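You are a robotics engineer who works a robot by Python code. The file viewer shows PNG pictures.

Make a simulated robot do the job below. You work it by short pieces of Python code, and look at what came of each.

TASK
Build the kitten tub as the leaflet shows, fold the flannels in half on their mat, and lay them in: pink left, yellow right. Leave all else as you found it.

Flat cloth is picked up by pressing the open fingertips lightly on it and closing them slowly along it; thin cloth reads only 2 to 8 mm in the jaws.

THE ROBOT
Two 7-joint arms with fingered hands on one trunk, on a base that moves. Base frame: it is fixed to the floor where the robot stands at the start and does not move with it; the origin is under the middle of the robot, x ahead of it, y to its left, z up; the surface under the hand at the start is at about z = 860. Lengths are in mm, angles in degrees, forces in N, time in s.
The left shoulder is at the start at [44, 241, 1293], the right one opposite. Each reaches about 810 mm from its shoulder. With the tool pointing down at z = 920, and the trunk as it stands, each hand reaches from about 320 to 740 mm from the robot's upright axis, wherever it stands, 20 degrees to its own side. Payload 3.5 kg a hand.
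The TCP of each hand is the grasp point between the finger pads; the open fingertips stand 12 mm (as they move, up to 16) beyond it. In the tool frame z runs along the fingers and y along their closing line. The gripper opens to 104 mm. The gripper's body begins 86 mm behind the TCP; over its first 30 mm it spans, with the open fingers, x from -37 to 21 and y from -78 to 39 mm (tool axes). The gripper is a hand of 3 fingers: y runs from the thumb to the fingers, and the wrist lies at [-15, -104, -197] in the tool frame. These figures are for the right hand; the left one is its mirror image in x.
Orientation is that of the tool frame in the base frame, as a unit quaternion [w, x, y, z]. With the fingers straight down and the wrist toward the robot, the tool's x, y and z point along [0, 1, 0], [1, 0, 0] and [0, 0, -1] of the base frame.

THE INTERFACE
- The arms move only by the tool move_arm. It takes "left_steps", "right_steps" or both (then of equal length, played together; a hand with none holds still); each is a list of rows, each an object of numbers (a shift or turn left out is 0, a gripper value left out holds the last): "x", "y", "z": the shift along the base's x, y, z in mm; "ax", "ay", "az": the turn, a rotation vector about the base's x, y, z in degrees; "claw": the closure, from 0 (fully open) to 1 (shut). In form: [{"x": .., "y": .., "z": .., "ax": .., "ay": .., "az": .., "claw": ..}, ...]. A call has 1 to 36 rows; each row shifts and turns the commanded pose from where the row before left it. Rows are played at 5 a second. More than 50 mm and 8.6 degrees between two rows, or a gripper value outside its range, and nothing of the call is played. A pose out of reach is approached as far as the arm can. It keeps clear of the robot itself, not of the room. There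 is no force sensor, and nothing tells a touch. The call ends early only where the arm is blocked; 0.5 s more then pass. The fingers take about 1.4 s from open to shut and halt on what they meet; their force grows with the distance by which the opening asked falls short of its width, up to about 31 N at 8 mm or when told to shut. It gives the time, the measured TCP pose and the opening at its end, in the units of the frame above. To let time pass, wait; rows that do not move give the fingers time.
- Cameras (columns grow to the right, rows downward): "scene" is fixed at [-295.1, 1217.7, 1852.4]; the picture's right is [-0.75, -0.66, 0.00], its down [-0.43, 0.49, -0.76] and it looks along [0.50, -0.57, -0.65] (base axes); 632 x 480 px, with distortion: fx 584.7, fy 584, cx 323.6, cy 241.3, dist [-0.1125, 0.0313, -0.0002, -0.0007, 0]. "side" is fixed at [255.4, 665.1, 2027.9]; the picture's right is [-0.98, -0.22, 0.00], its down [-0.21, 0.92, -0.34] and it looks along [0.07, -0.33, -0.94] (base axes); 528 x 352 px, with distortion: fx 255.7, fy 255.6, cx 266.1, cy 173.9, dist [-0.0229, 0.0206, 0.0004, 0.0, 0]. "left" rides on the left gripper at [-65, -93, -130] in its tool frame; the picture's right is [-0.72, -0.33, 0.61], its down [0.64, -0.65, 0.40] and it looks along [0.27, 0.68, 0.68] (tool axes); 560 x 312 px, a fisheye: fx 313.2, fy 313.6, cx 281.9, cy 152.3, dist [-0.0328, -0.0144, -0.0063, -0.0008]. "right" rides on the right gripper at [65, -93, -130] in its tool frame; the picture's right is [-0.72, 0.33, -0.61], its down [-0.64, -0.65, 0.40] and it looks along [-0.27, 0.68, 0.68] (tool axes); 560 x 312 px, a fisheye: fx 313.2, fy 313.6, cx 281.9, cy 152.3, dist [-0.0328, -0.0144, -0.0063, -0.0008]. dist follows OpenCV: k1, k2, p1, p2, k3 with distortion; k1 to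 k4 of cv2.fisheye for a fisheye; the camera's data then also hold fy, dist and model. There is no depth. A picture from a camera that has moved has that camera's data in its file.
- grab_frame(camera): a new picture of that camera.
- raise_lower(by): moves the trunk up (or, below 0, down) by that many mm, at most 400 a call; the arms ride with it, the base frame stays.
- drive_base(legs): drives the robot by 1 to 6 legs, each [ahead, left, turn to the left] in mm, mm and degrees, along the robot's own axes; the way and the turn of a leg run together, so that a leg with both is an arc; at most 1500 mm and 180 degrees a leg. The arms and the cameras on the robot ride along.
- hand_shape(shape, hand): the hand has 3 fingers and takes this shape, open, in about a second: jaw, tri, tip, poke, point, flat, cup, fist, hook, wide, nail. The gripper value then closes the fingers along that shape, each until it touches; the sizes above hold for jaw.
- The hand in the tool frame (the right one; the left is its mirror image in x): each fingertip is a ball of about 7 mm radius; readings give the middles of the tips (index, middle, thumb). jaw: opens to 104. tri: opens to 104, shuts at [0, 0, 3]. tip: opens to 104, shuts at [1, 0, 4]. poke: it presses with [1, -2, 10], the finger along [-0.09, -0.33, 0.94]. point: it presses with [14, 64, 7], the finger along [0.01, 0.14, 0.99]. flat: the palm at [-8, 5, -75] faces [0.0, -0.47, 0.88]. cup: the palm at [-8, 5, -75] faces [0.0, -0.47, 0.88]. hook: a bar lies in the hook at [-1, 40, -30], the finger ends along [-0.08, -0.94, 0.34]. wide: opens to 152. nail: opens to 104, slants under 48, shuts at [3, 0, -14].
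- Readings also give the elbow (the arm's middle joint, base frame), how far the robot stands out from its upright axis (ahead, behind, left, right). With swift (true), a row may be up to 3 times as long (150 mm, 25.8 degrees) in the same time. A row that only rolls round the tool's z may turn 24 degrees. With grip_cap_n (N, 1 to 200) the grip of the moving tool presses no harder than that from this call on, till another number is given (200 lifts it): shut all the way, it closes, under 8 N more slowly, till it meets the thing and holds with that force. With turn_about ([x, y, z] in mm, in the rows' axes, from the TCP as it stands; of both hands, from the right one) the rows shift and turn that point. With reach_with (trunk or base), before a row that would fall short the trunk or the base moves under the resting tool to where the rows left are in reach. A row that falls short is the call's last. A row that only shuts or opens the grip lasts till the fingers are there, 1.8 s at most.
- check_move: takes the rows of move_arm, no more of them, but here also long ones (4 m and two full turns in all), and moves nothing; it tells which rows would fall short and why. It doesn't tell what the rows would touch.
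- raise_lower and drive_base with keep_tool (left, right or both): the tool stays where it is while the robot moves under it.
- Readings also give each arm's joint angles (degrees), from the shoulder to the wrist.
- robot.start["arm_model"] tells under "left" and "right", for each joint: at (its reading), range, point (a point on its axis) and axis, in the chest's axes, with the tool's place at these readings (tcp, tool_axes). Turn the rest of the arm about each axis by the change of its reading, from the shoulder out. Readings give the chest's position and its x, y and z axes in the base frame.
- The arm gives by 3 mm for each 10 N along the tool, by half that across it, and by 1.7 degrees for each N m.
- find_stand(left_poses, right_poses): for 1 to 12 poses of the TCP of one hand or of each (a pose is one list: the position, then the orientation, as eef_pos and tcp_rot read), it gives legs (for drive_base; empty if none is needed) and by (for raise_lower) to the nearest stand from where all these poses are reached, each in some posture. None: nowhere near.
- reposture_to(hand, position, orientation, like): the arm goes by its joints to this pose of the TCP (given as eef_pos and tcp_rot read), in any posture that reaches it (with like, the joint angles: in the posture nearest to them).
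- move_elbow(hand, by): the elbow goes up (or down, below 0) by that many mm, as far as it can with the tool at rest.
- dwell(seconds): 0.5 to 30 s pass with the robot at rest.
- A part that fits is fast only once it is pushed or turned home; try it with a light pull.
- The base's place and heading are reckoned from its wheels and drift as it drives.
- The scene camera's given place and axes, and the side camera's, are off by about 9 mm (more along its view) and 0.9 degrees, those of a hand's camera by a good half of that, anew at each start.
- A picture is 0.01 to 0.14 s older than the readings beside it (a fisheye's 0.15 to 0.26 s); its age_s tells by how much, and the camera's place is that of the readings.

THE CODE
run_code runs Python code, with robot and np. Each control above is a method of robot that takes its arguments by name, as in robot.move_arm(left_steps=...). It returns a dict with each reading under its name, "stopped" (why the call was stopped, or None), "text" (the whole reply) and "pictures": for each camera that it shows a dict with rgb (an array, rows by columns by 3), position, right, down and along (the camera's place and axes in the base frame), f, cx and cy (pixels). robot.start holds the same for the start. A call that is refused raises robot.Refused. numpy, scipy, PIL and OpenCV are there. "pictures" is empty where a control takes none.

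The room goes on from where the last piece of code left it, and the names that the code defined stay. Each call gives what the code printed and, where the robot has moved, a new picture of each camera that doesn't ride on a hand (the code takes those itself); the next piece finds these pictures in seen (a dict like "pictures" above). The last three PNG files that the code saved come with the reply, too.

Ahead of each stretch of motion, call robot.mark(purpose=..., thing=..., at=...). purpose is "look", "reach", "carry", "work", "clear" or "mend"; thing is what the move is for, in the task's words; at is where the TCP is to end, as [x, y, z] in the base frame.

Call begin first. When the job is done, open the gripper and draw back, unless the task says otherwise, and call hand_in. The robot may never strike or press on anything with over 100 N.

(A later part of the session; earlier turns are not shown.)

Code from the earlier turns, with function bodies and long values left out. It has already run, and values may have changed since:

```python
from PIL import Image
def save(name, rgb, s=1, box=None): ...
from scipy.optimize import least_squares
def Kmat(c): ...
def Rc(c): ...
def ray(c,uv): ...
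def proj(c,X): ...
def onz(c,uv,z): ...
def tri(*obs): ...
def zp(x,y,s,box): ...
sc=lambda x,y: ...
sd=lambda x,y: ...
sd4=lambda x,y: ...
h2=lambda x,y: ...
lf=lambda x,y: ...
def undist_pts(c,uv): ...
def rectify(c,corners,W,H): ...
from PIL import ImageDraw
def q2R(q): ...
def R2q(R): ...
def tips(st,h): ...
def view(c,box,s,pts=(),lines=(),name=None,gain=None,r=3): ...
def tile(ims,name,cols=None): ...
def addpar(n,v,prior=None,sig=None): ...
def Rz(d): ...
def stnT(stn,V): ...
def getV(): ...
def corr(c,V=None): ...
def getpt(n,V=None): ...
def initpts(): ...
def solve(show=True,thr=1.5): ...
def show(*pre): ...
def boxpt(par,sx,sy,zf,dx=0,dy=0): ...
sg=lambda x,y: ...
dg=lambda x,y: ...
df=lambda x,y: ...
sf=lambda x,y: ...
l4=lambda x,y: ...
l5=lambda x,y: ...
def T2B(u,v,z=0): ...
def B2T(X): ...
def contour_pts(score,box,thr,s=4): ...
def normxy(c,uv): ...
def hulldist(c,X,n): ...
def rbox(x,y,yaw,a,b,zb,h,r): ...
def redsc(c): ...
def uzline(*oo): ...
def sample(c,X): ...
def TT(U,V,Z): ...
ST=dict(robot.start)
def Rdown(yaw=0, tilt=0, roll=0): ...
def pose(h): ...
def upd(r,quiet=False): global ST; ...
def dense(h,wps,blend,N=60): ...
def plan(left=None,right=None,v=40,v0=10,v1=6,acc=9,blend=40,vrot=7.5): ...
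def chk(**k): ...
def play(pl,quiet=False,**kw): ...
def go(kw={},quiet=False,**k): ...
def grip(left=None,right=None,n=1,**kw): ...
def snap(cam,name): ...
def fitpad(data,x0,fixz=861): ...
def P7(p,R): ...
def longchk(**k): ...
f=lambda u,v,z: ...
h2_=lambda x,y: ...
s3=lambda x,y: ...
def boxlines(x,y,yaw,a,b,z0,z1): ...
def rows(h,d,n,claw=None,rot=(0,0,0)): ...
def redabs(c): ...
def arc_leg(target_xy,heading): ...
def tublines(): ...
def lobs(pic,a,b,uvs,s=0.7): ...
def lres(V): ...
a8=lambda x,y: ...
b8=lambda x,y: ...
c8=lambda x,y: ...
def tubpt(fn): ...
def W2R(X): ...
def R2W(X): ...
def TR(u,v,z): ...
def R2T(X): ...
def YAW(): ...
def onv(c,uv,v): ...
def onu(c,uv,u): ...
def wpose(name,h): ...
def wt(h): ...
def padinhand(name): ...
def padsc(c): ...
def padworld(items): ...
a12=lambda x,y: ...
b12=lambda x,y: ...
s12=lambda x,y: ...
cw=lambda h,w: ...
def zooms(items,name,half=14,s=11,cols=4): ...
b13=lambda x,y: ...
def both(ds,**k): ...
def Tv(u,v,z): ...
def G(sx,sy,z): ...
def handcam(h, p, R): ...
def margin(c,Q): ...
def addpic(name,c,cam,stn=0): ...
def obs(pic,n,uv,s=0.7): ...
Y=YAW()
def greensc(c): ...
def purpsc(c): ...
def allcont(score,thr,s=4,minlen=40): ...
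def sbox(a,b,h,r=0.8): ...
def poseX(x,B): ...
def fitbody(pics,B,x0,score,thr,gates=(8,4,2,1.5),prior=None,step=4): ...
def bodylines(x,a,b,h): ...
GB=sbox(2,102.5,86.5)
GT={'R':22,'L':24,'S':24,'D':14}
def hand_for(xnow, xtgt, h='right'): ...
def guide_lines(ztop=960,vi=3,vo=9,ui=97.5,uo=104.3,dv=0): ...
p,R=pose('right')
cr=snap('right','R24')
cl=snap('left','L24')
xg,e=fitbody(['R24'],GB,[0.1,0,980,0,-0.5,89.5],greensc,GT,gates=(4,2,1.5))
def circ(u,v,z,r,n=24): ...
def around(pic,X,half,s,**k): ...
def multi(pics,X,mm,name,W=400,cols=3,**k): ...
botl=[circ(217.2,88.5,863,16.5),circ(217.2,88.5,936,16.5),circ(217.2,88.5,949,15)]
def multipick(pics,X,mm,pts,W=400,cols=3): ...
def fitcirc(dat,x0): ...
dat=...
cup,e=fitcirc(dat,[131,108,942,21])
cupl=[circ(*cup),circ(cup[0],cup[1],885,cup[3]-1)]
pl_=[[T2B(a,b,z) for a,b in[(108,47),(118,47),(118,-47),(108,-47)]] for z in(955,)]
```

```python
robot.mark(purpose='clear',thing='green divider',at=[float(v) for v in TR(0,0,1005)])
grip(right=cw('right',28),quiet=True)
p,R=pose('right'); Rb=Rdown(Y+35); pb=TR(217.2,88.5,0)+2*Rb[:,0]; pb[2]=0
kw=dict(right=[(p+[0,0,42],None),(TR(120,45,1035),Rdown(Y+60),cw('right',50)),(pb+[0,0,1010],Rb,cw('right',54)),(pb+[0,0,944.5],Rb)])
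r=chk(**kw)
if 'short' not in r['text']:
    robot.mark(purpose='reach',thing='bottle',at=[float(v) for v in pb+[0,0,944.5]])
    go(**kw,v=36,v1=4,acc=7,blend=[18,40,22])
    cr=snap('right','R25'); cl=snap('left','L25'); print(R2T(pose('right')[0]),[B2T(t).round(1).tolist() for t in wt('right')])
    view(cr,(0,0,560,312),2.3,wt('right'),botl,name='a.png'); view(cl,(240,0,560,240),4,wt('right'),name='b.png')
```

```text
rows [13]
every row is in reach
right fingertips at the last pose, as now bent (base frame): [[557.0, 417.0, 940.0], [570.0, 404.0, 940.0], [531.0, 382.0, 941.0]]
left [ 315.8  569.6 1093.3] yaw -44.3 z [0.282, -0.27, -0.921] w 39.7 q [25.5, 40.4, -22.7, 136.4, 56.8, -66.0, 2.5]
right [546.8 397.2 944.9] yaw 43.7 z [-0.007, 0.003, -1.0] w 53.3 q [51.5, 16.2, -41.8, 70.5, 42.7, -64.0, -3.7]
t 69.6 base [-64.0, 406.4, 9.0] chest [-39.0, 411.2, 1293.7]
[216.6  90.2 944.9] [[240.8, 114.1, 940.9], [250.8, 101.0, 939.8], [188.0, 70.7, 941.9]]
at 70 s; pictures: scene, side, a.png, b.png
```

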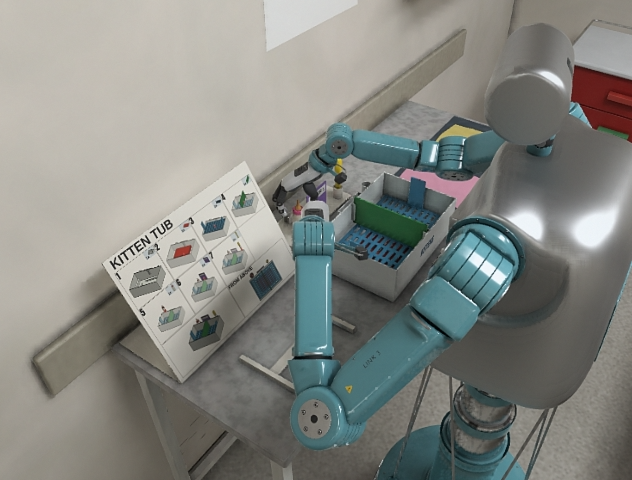

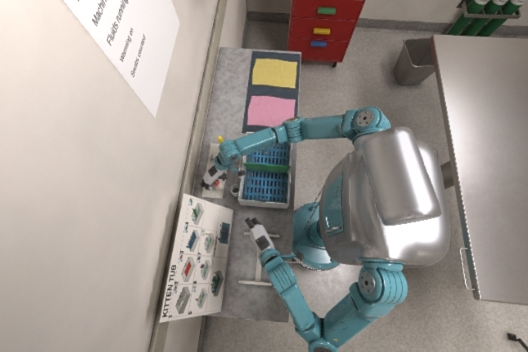

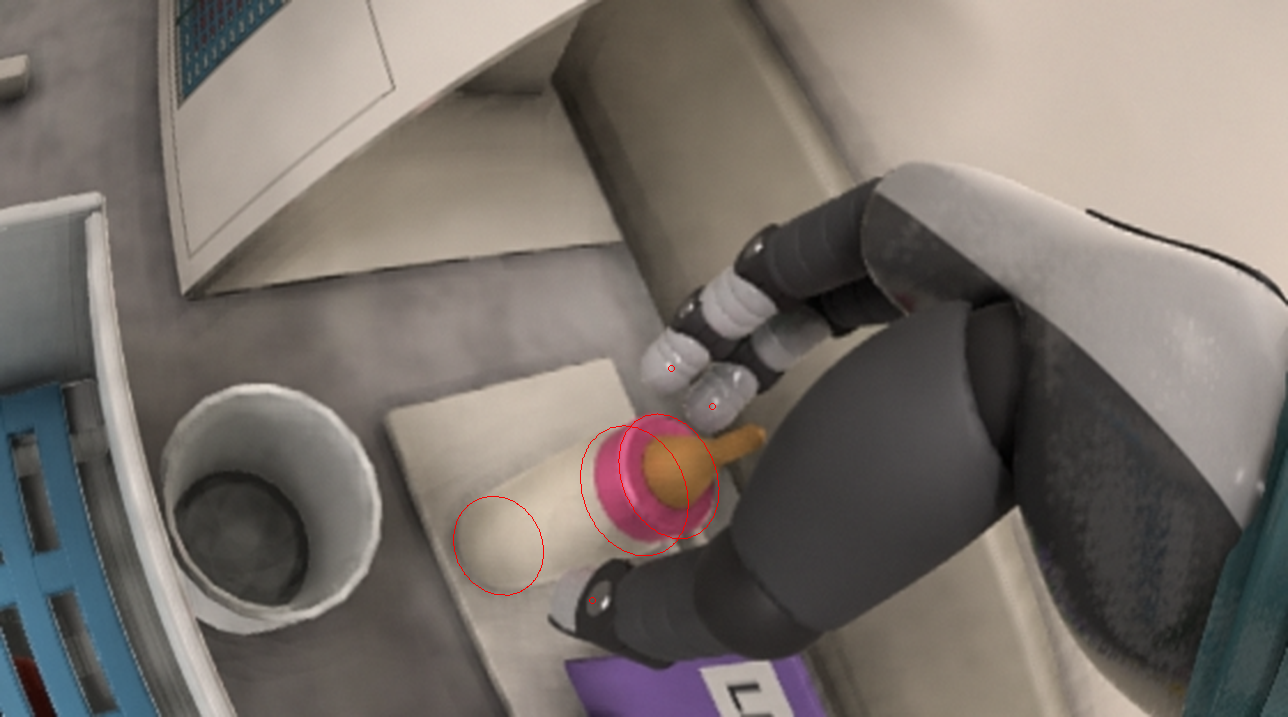

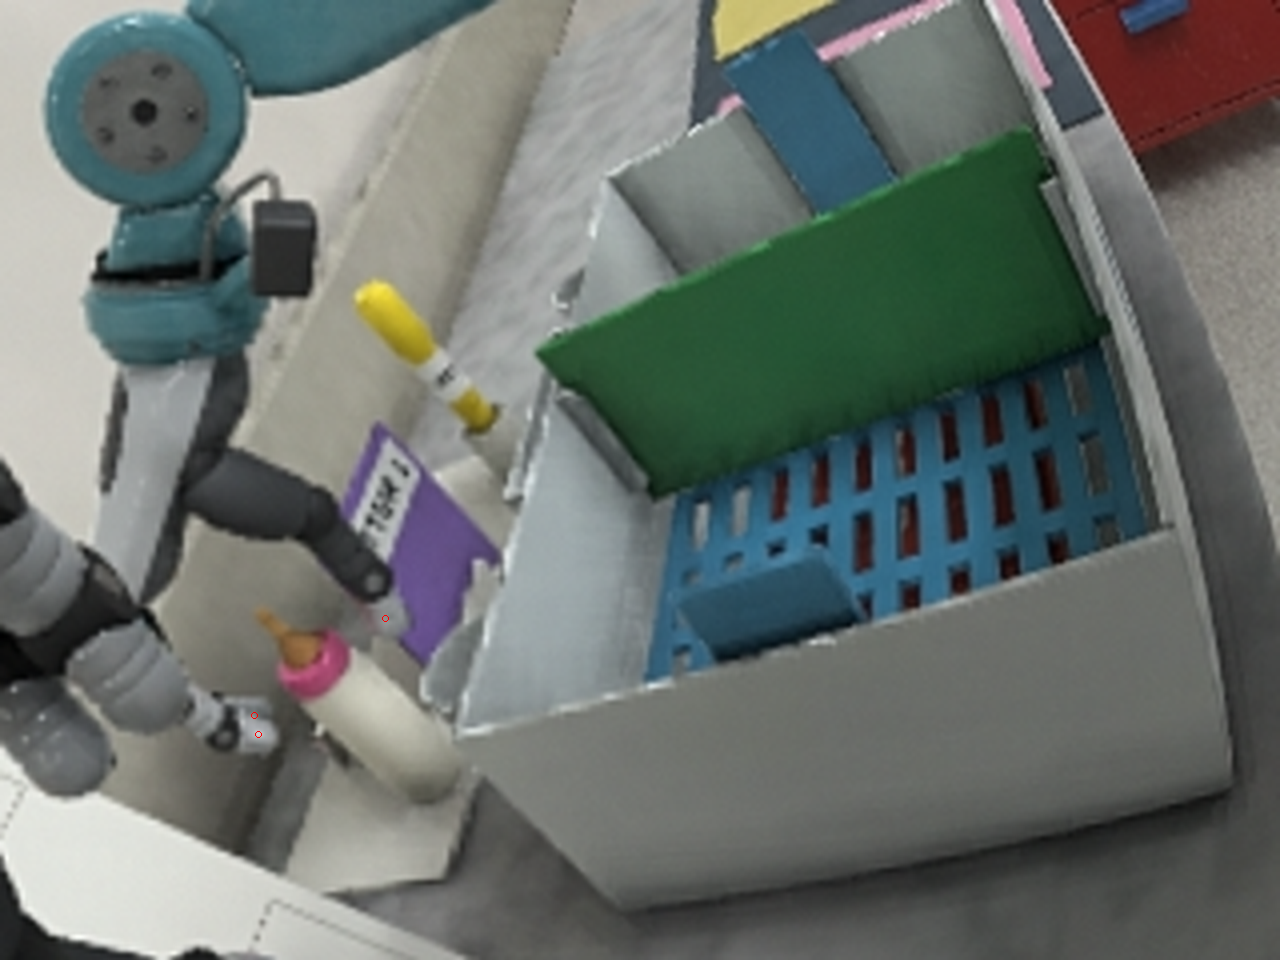

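```python
play(dict(right_steps=[dict(claw=cw('right',40)),dict(claw=cw('right',30)),dict(claw=1.0),dict(claw=1.0)]),grip_cap_n=18); print(ST['right_fingertips'])
c25=corr('R25'); q=lambda L_: np.array([zp(x,y,2.3,(0,0)) for x,y in L_])
rim=q([(252,386),(320,407),(365,455),(378,510),(355,572),(290,609),(225,603),(180,555),(165,485),(195,412)])
print(fitcirc([(c25,rim)]+dat,cup)); 
s=least_squares(lambda x:np.hypot(*(B2T(onz(c25,rim,942.5))[:,:2]-x[:2]).T)-x[2],[131,110,21]); print('rim from R25',s.x,s.fun)
fl=q([(235,473),(285,490),(307,540),(292,590),(180,500)])
for z in(880,885,890,895):
    s=least_squares(lambda x:np.hypot(*(B2T(onz(c25,fl,z))[:,:2]-x[:2]).T)-x[2],[131,110,18]); print('floor',z,s.x)
cr=snap('right','R26'); view(cr,(0,100,400,312),3.2,wt('right'),botl+[circ(*cup)],name='a.png')
```

```text
left [ 315.8  569.6 1093.3] yaw -44.3 z [0.282, -0.27, -0.921] w 39.7 q [25.5, 40.4, -22.7, 136.4, 56.8, -66.0, 2.5]
right [547.3 397.1 945.1] yaw 43.7 z [-0.007, 0.003, -1.0] w 25.5 q [51.6, 16.2, -41.7, 70.4, 42.8, -63.9, -3.8]
t 72.0 base [-64.0, 406.4, 9.0] chest [-39.0, 411.2, 1293.7]
[[6.4, 21.4, 3.7], [-11.2, 15.6, 4.5], [0.4, -23.3, 2.8]]
(array([131.5, 110.4, 943. ,  20.7]), array([-0.8,  0.6,  0.1,  0.8,  3.1,  3.3, -0.8, -0. ,  1. , -0.3, -0.4, -0.3,  0.1, -0.1, -0.2, -0.1, -0.3, -0.2,  0. ,  0.4, -0.7, -0.7,  1.1,
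        0.2,  0.4,  0. , -1.3, -0.6, -1.4, -0.2, -0.6, -0.2, -0.2,  0.2,  0.1,  0.3, -0.3, -1.3,  0. , -0.5, -0.2,  0.9,  0.9,  0.3,  0.2, -1.5,
        0.6, -0.7, -0.7, -1.8, -1. , -0.9,  0.6, -1.4, -2. , -0. ]))
rim from R25 [131.5 111.   20.5] [ 0.2 -0.2  0.3  0.3 -0.5 -0.6  0.8  0.2 -0.5 -0.1]
floor 880 [134.  112.9  18.7]
floor 885 [133.1 112.2  18.2]
floor 890 [132.3 111.6  17.7]
floor 895 [131.4 111.   17.2]
at 72 s; pictures: scene, side, a.png
```

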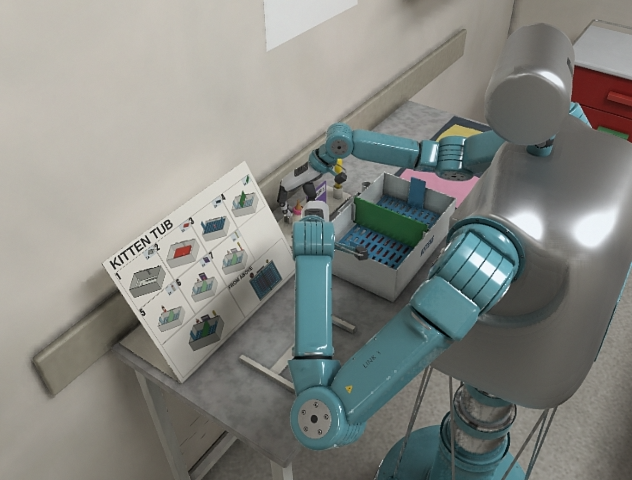

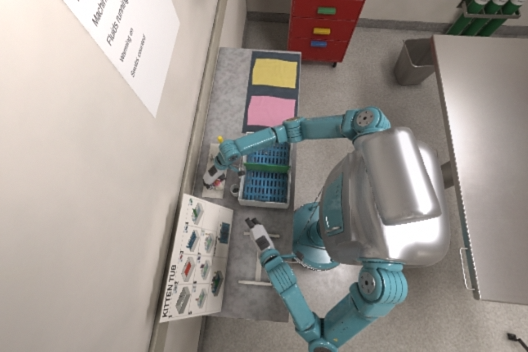

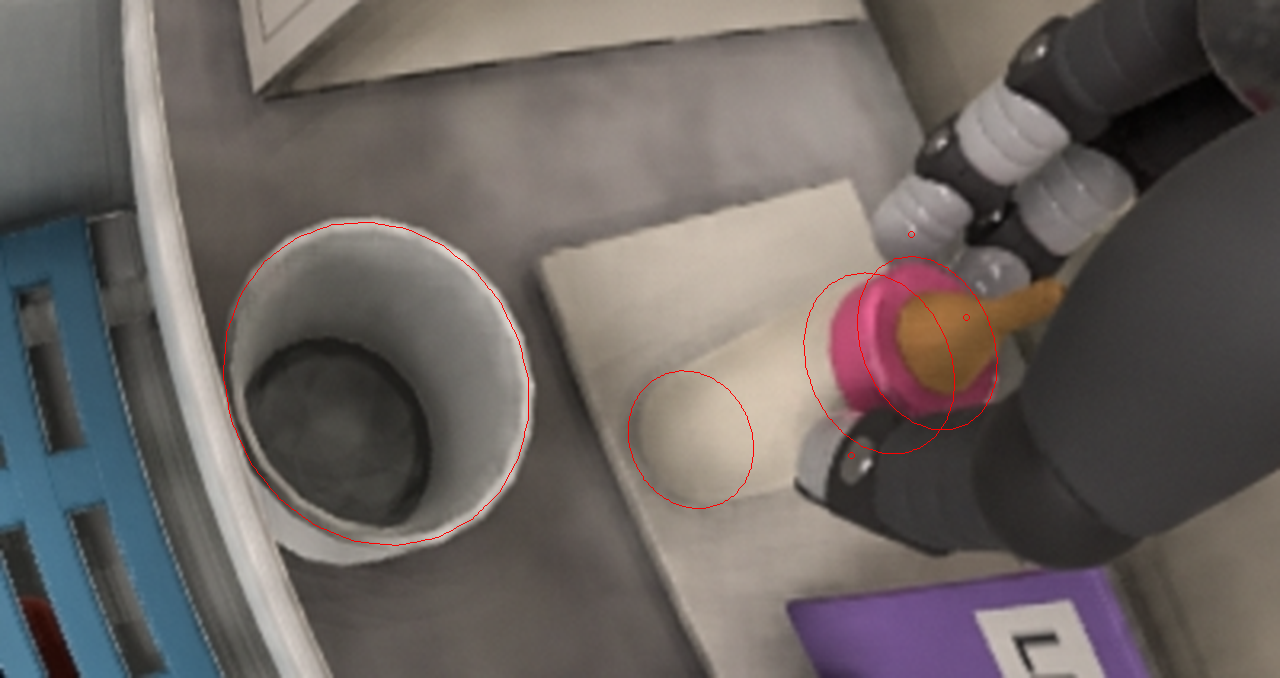

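```python
robot.mark(purpose='carry',thing='bottle',at=[float(v) for v in TR(131.5,110.6,972)])
p,R=pose('right'); xb=np.array([216.5,88,948,0,0,0])
pT,RT=hand_for(xb,([131.5,110.6,948+90],Rz(45)))
kw=dict(right=[(p+[0,0,108],None),(pT+[0,0,18],RT),(pT,RT)])
r=chk(**kw,v=28)
if 'short' not in r['text']:
    go(**kw,v=28,v0=5,v1=5,acc=5,blend=[30,14]); print(ST['right_fingertips'])
    cr=snap('right','R27'); cl=snap('left','L27')
    bl_=[circ(131.5,110.6,953,16.3),circ(131.5,110.6,1038,15),circ(131.5,110.6,943,20.7)]
    view(cr,(100,100,400,312),4.2,wt('right'),bl_,name='a.png'); view(cl,(240,50,420,230),6,wt('right'),bl_,name='b.png')
```

```text
rows [12]
every row is in reach
right fingertips at the last pose, as now bent (base frame): [[452.0, 428.0, 1030.0], [469.0, 422.0, 1030.0], [458.0, 383.0, 1031.0]]
left [ 315.8  569.6 1093.4] yaw -44.3 z [0.282, -0.27, -0.921] w 39.7 q [25.5, 40.4, -22.7, 136.4, 56.8, -66.0, 2.5]
right [ 458.5  407.9 1033.5] yaw 89.0 z [0.002, -0.002, -1.0] w 23.8 q [56.8, 20.3, -39.8, 82.6, 71.4, -85.6, -38.8]
t 75.5 base [-64.0, 406.4, 9.0] chest [-38.9, 411.1, 1293.7]
[[5.2, 18.8, 3.2], [-10.7, 16.9, 4.4], [-1.0, -18.3, 2.3]]
at 76 s; pictures: scene, side, a.png, b.png
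```

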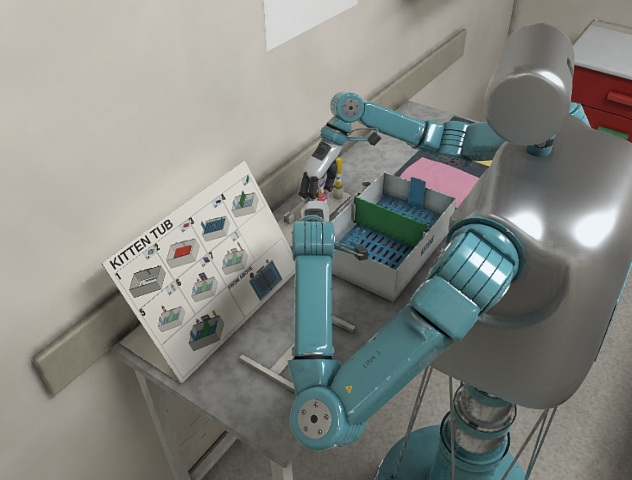

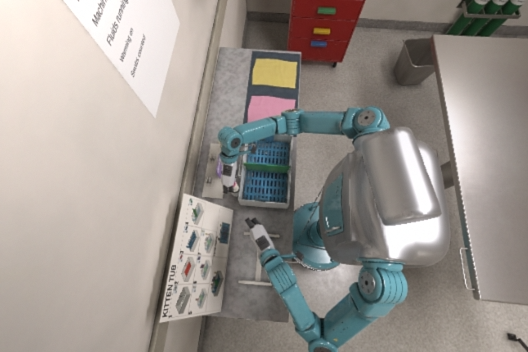

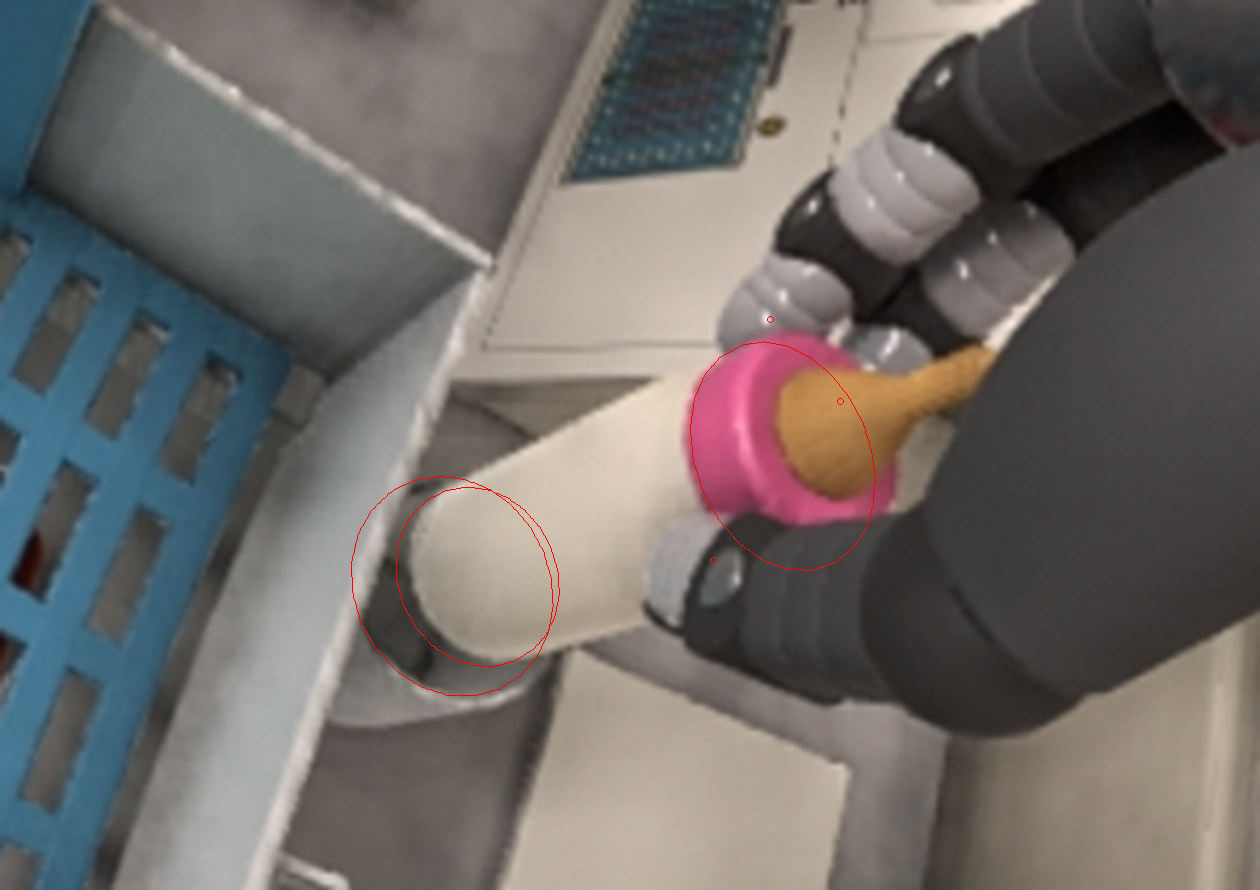

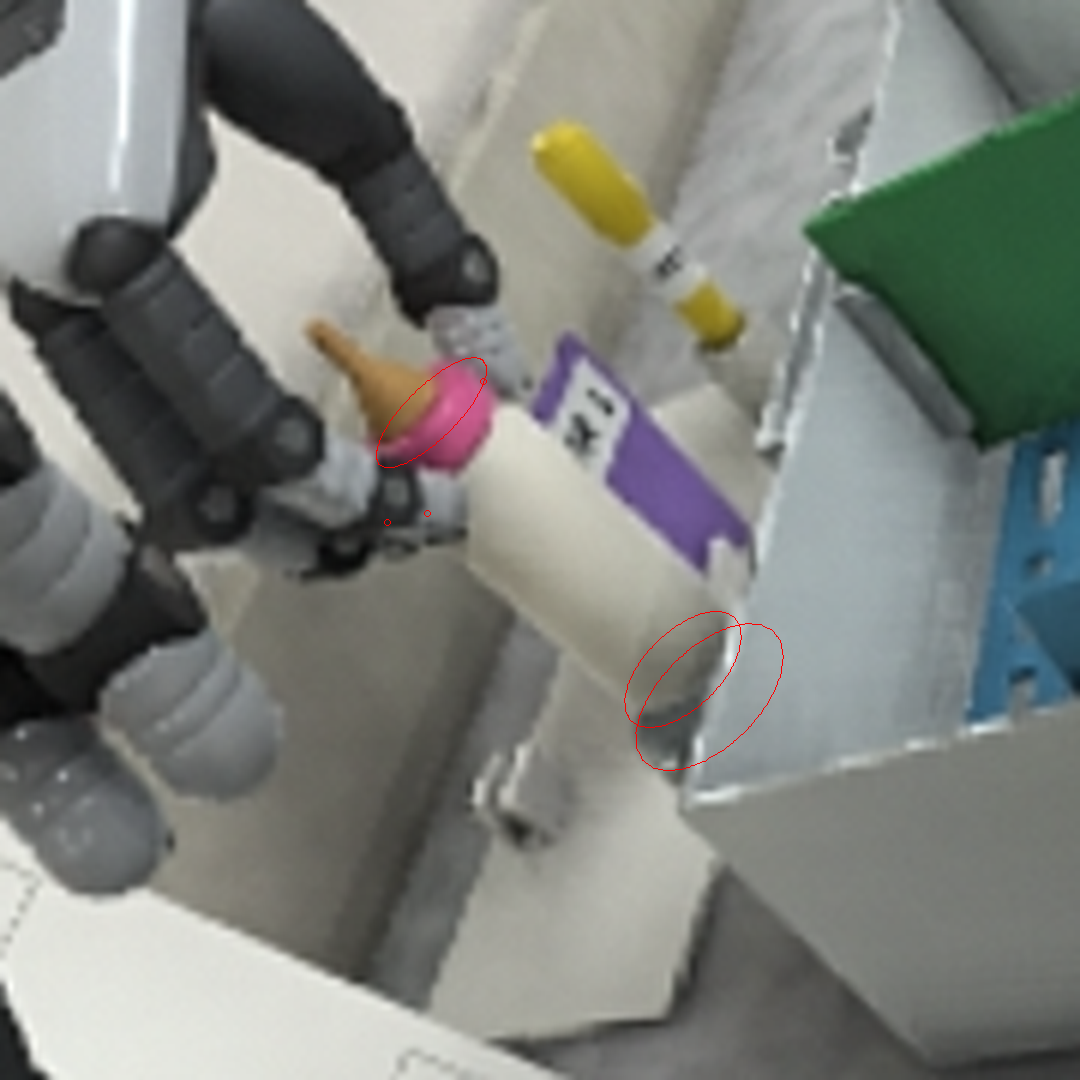

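```python
def cyl(r,z0,z1,rr=2.5,n=48):
    a=np.linspace(0,2*np.pi,n,endpoint=False); prof=[(r-rr+rr*np.cos(b),z0+rr-rr*np.sin(b)) for b in np.linspace(0,np.pi/2,5)]+[(r-rr+rr*np.cos(b),z1-rr+rr*np.sin(b)) for b in np.linspace(0,np.pi/2,5)]
    return np.array([[q*np.cos(t),q*np.sin(t),z] for q,z in prof for t in a])
def fitparts(items,x0,prior=None):
    dat=[(corr(p),normxy(corr(p),uv),B) for p,uv,B in items]
    f=lambda x:np.concatenate([hulldist(c,poseX(np.r_[x,0],B),n) for c,n,B in dat]+([prior(x)] if prior else []))
    s=least_squares(f,x0,loss='soft_l1',f_scale=0.7); return np.r_[s.x,0],np.round(s.fun,1)
Z=lambda L_,s,o:np.array([zp(x,y,s,o) for x,y in L_])
BB=cyl(16.3,-85.3,-12,3); BC=cyl(15,-12,0,2)
it=[('R27',Z([(680,372),(570,430),(470,478),(425,510),(413,560),(430,615),(470,650),(520,660),(600,637),(640,625)],4.2,(100,100)),BB),('R27',Z([(683,430),(700,500),(720,360),(790,333),(897,480)],4.2,(100,100)),BC),
    ('L27',Z([(530,410),(620,490),(705,578),(470,560),(560,640),(635,705),(670,712),(700,700)],6,(240,50)),BB),('L27',Z([(385,455),(450,471),(495,410),(455,361)],6,(240,50)),BC)]
xb,e=fitparts(it,[131.5,110.6,1038,0,0]); print(np.round(xb,2).tolist(),e,'bottom',B2T(poseX(xb,np.array([[0,0,-85.3]]))))
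xb1,e=fitparts(it[:2],[131.5,110.6,1038,0,0]); print(np.round(xb1,2).tolist(),e,'bottom',B2T(poseX(xb1,np.array([[0,0,-85.3]]))))
print('tub corner check',B2T(onz(corr('R27'),zp(497,263,4.2,(100,100)),963.8)),B2T(onz(corr('L27'),zp(680,805,6,(240,50)),963.8)))
```

```text
[133.7, 112.2, 1042.96, -1.06, 1.84, 0.0] [-0.5 -1.1 -0.7 -0.1 -0.4 -0.4 -0.6  0.3 -0.6 -1.  -0.4 -1.5  0.2 -0.2 -2.1  0.4  1.3  0.8 -1.4 -1.6 -0.8  2.   3.3 -3.9 -0.1  0.3 -1.2] bottom [[131.  110.6 957.7]]
[136.87, 116.26, 1037.62, -2.78, 2.65, 0.0] [-0.2 -0.5  0.2  0.5  0.  -0.1 -0.5  0.4  0.2  0.   0.2 -0.2  0.3  0.  -0.1] bottom [[132.9 112.1 952.5]]
tub corner check [110.  162.3 963.8] [106.9 161.9 963.8]
at 76 s; pictures: none, as the robot has not moved
```

```python
xn=np.array([133.7,112.2,1041,-1.0,1.7,0])
p1,R1=hand_for(xn,[131.6,110.6,1033,0,0,0]); p2,R2=hand_for(xn,[131.6,110.6,977,0,0,0])
go(right=[(p1,R1),(p2,R2)],v=11,v0=4,v1=3,acc=1.5,blend=3); print(ST['right_fingertips'],'aim',p2)
cr=snap('right','R28'); cl=snap('left','L28')
view(cr,(100,100,400,312),4.2,name='a.png'); view(cl,(240,50,420,230),6,name='b.png')
```

```text
left [ 315.7  569.6 1093.4] yaw -44.3 z [0.282, -0.27, -0.921] w 39.7 q [25.5, 40.4, -22.7, 136.4, 56.8, -66.0, 2.5]
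right [457.5 404.  970.6] yaw 89.1 z [0.024, 0.02, -1.0] w 23.9 q [50.0, 20.9, -40.6, 80.6, 69.2, -78.0, -45.3]
t 77.8 base [-64.0, 406.4, 9.0] chest [-39.1, 411.2, 1293.7]
[[5.0, 16.5, 3.4], [-10.7, 16.9, 4.4], [-1.0, -18.3, 2.3]] aim [456.9 406.2 969.5]
at 78 s; pictures: scene, side, a.png, b.png
```

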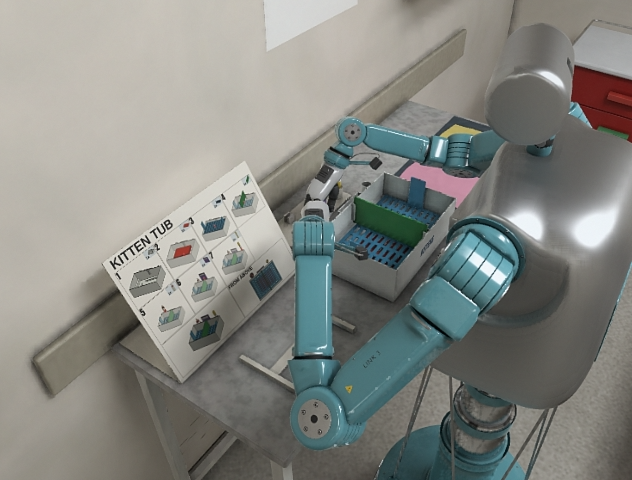

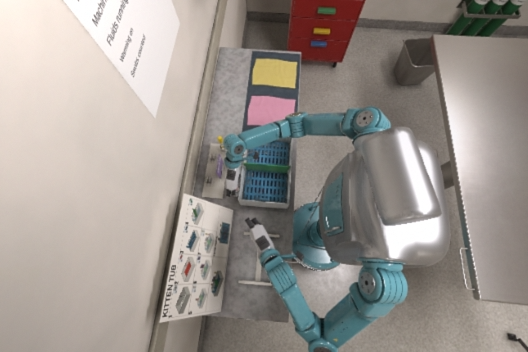

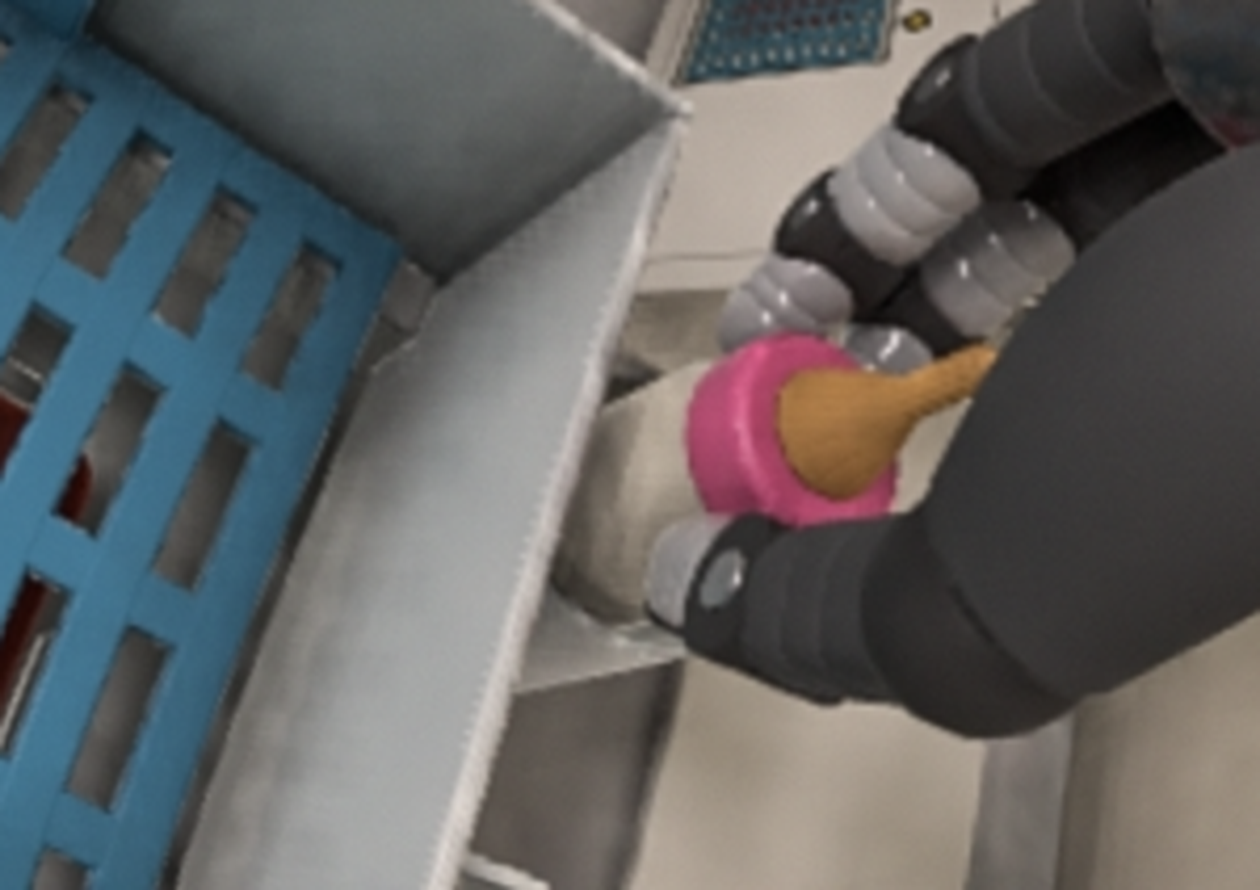

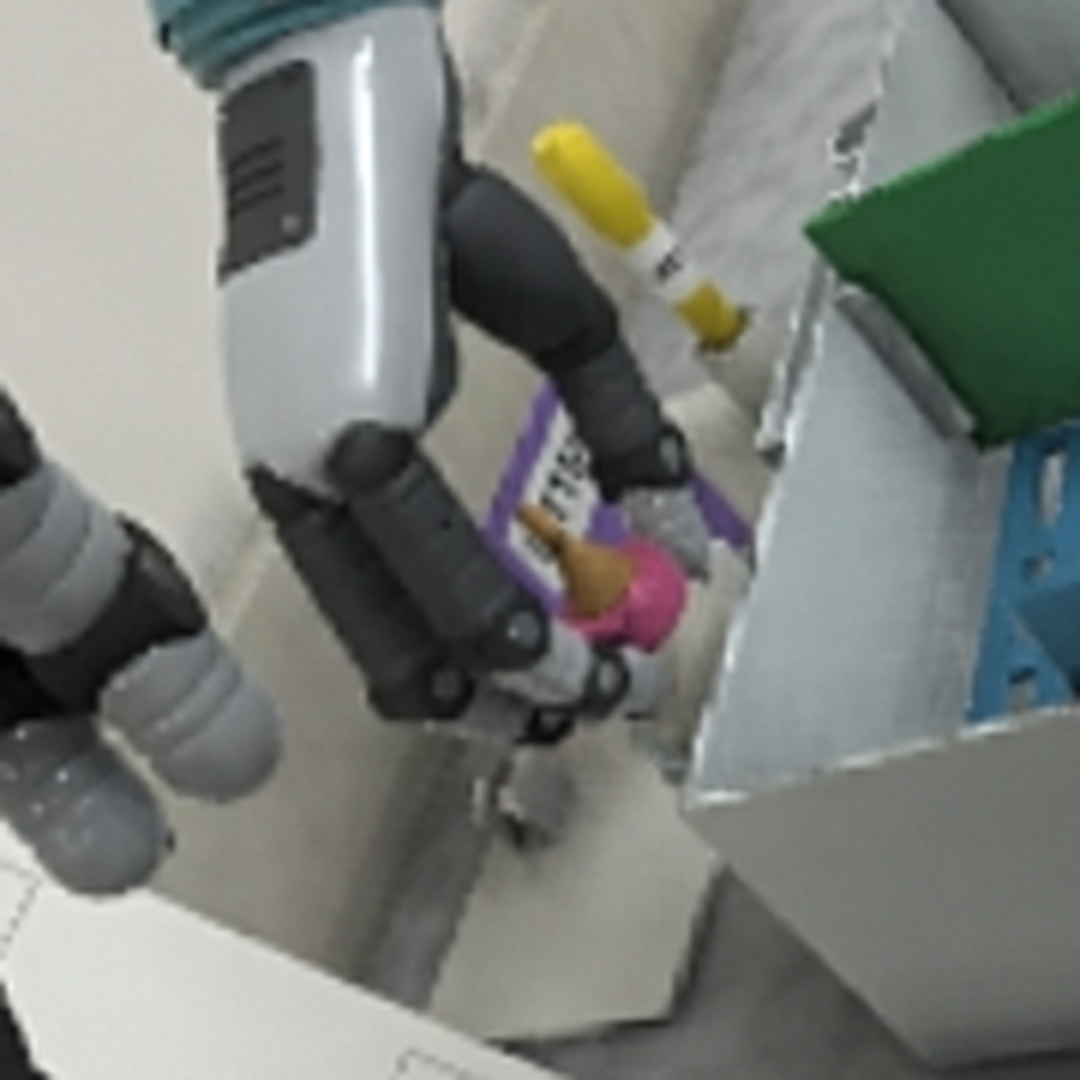

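```python
play(dict(right_steps=rows('right',(0,0,-4.5),2)),True); print(pose('right')[0])
robot.mark(purpose='clear',thing='bottle',at=[float(v) for v in TR(131.5,110,1025)])
grip(right=cw('right',50),quiet=True)
cr=snap('right','R29'); cl=snap('left','L29')
multi(['S0','R12','L29','R24','R27','R28','R29','D0','L19'],T2B(117,46,957),22,'a.png',lines=[[T2B(a,b,958) for a,b in[(108,48),(121,48),(121,20)]]])
multi(['S0','S8','L19','D0','D12','R13','R16','R15','R14'],T2B(117,-46,957),22,'b.png',lines=[[T2B(a,b,958) for a,b in[(108,-48),(121,-48),(121,-20)]]])
view(cr,(0,0,560,312),2.3,name='c.png')
```

```text
[456.4 406.1 969.7]
at 80 s; pictures: scene, side, a.png, b.png, c.png
```

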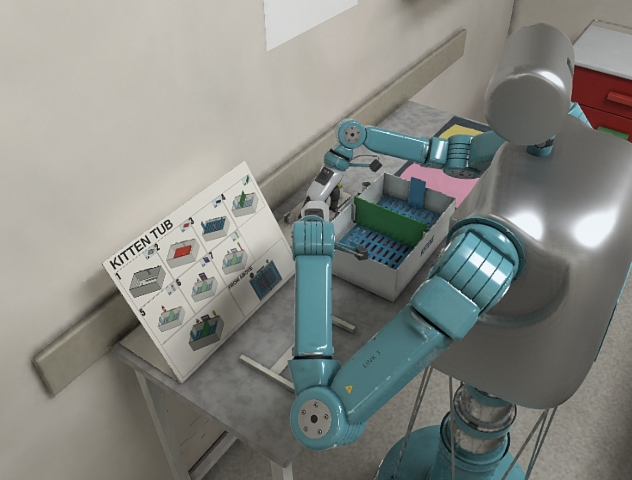

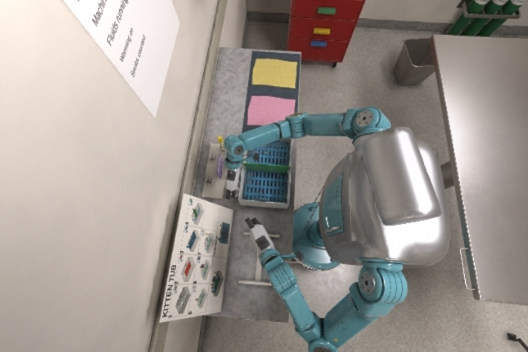

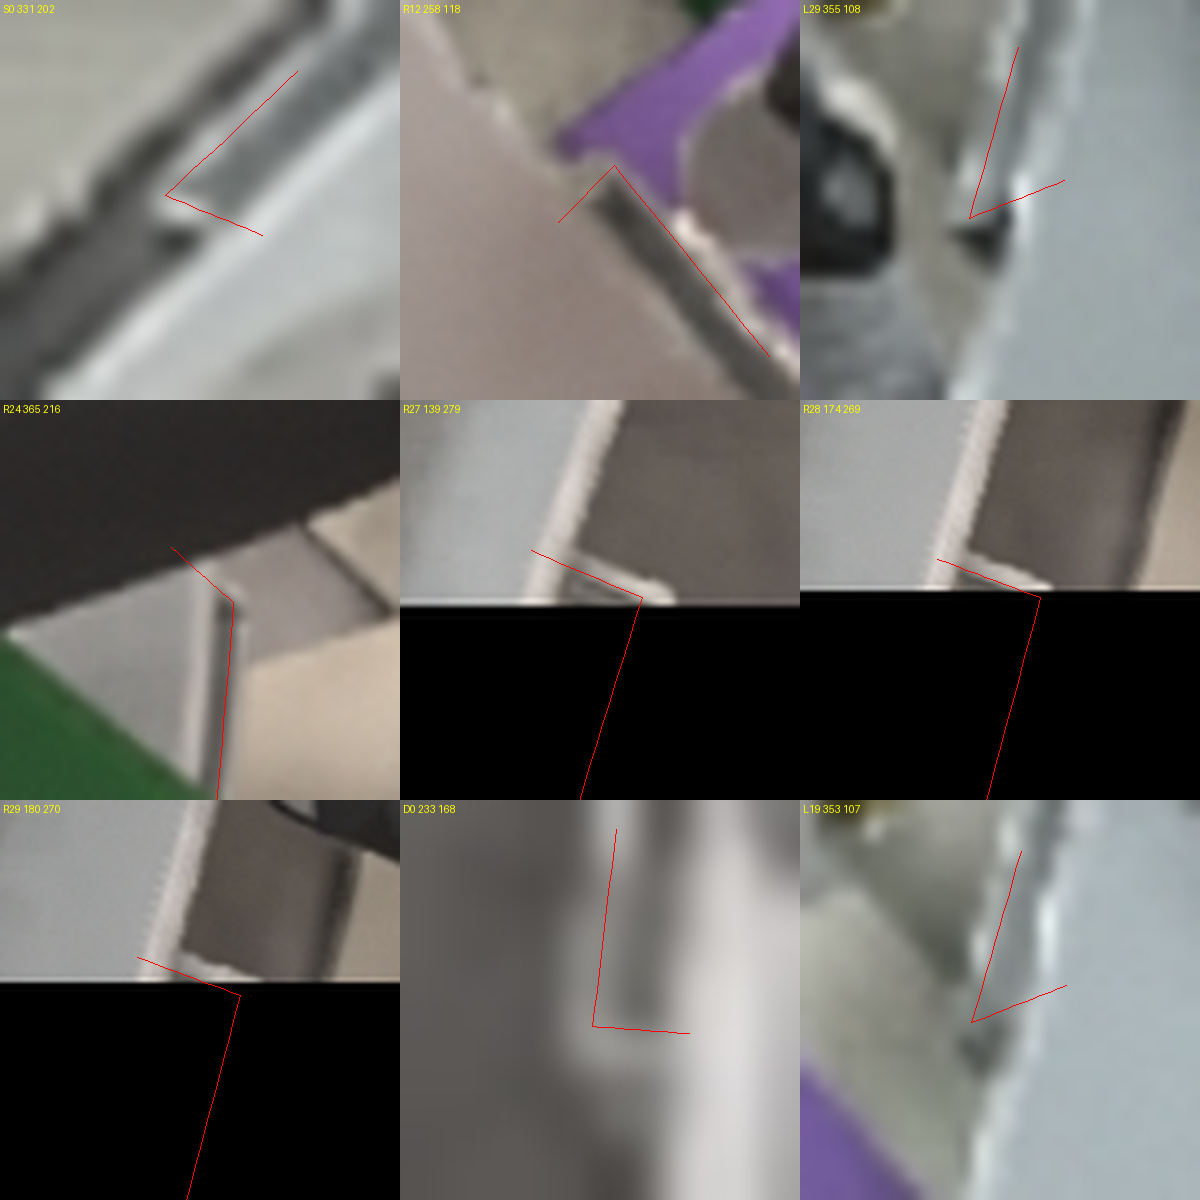

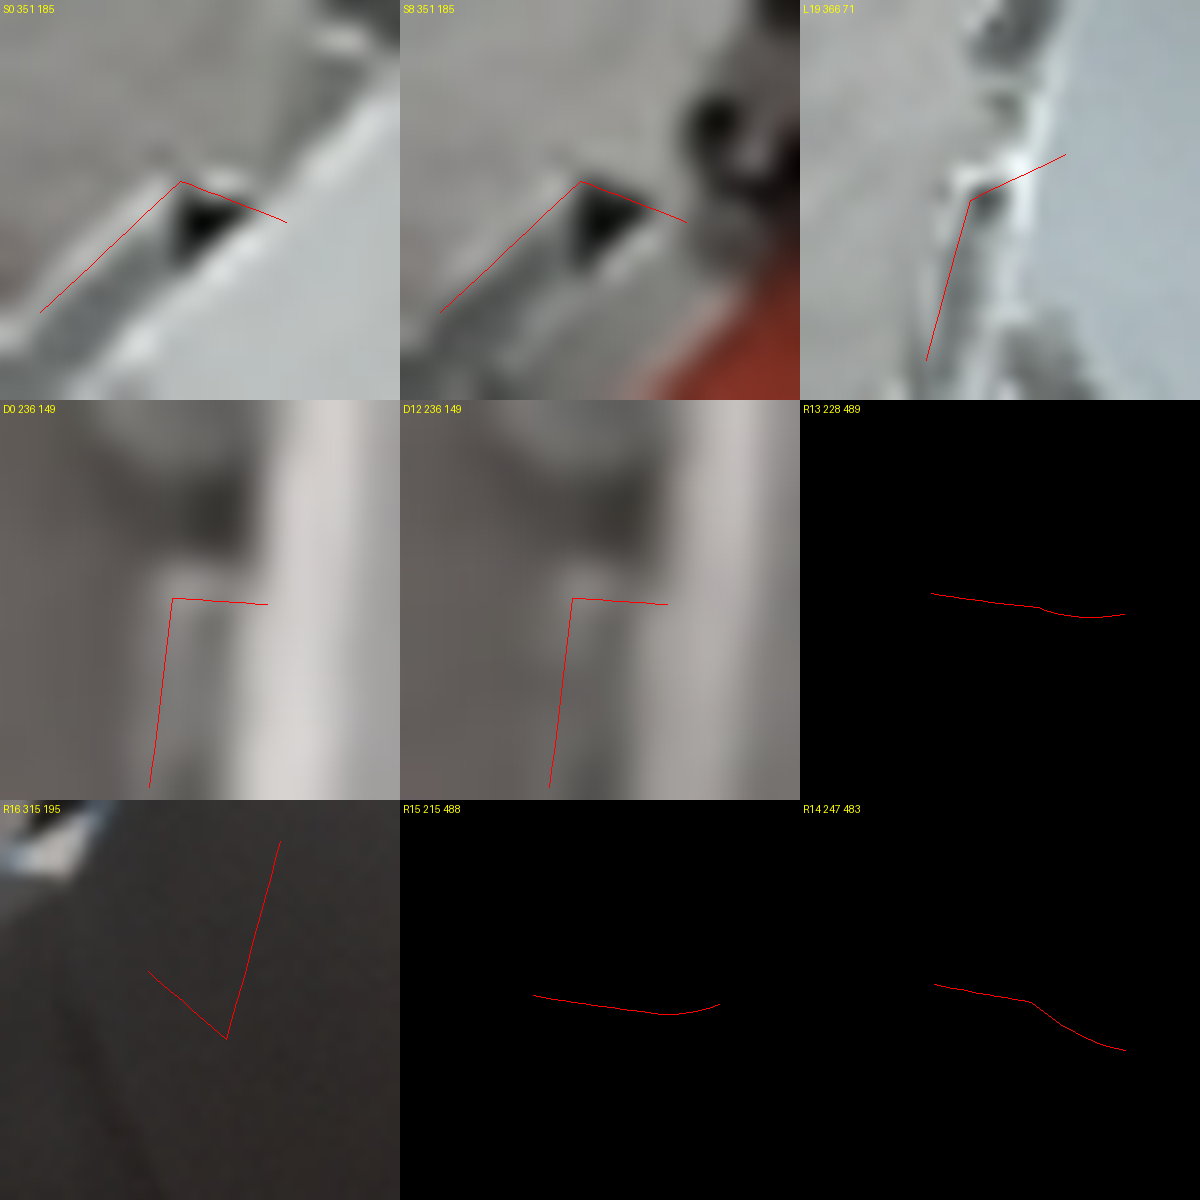

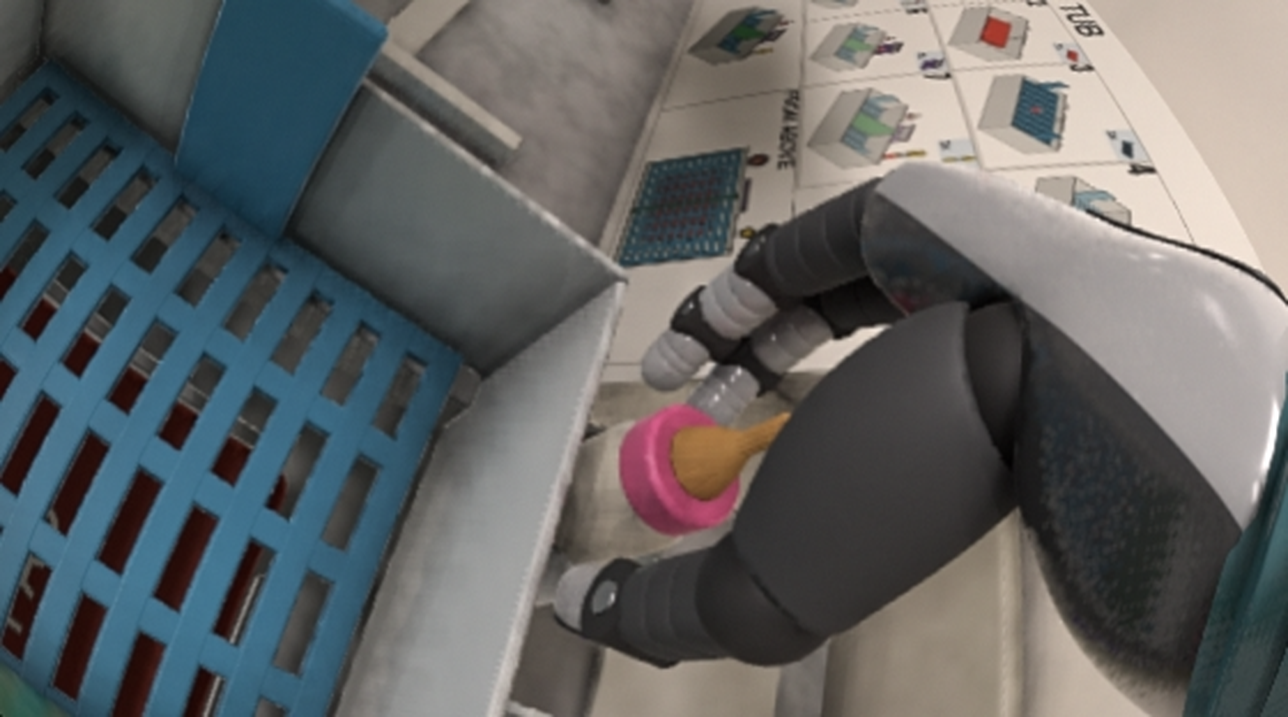

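```python
robot.mark(purpose='reach',thing='card',at=[float(v) for v in TR(219.7,2,950)])
p,R=pose('right')
go(right=[(p+[0,0,66],None),(TR(198,35,1035),Rdown(Y+58),cw('right',40))],v=36,v0=10,v1=22,blend=22)
cr=snap('right','R30'); view(cr,(0,0,560,312),2.3,name='a.png')
uu=np.arange(95,145,1/8); vv=np.arange(65,-65,-1/8)
a=sample(cr,TT(uu[None],vv[:,None],959)); im=Image.fromarray(np.clip(a,0,255).astype(np.uint8)); d=ImageDraw.Draw(im)
for u_ in range(96,144,4): d.line([((u_-95)*8,0),((u_-95)*8,10)],fill='red'); d.text(((u_-95)*8-8,12),str(u_),fill='red')
for v_ in range(-60,65,10): d.line([(0,(65-v_)*8),(10,(65-v_)*8)],fill='red'); d.text((12,(65-v_)*8-5),str(v_),fill='red')
im.save('b.png'); print(B2T(cr['position']))
```

```text
left [ 315.8  569.4 1093.4] yaw -44.3 z [0.282, -0.27, -0.921] w 39.7 q [25.5, 40.4, -22.7, 136.4, 56.8, -66.0, 2.5]
right [ 536.   338.2 1034.5] yaw 66.5 z [0.002, 0.002, -1.0] w 40.4 q [58.3, 24.7, -35.0, 74.5, 64.9, -79.6, -30.8]
t 81.8 base [-64.0, 406.4, 9.0] chest [-39.3, 412.8, 1294.0]
[  90.5  -12.2 1158.3]
at 82 s; pictures: scene, side, a.png, b.png
```

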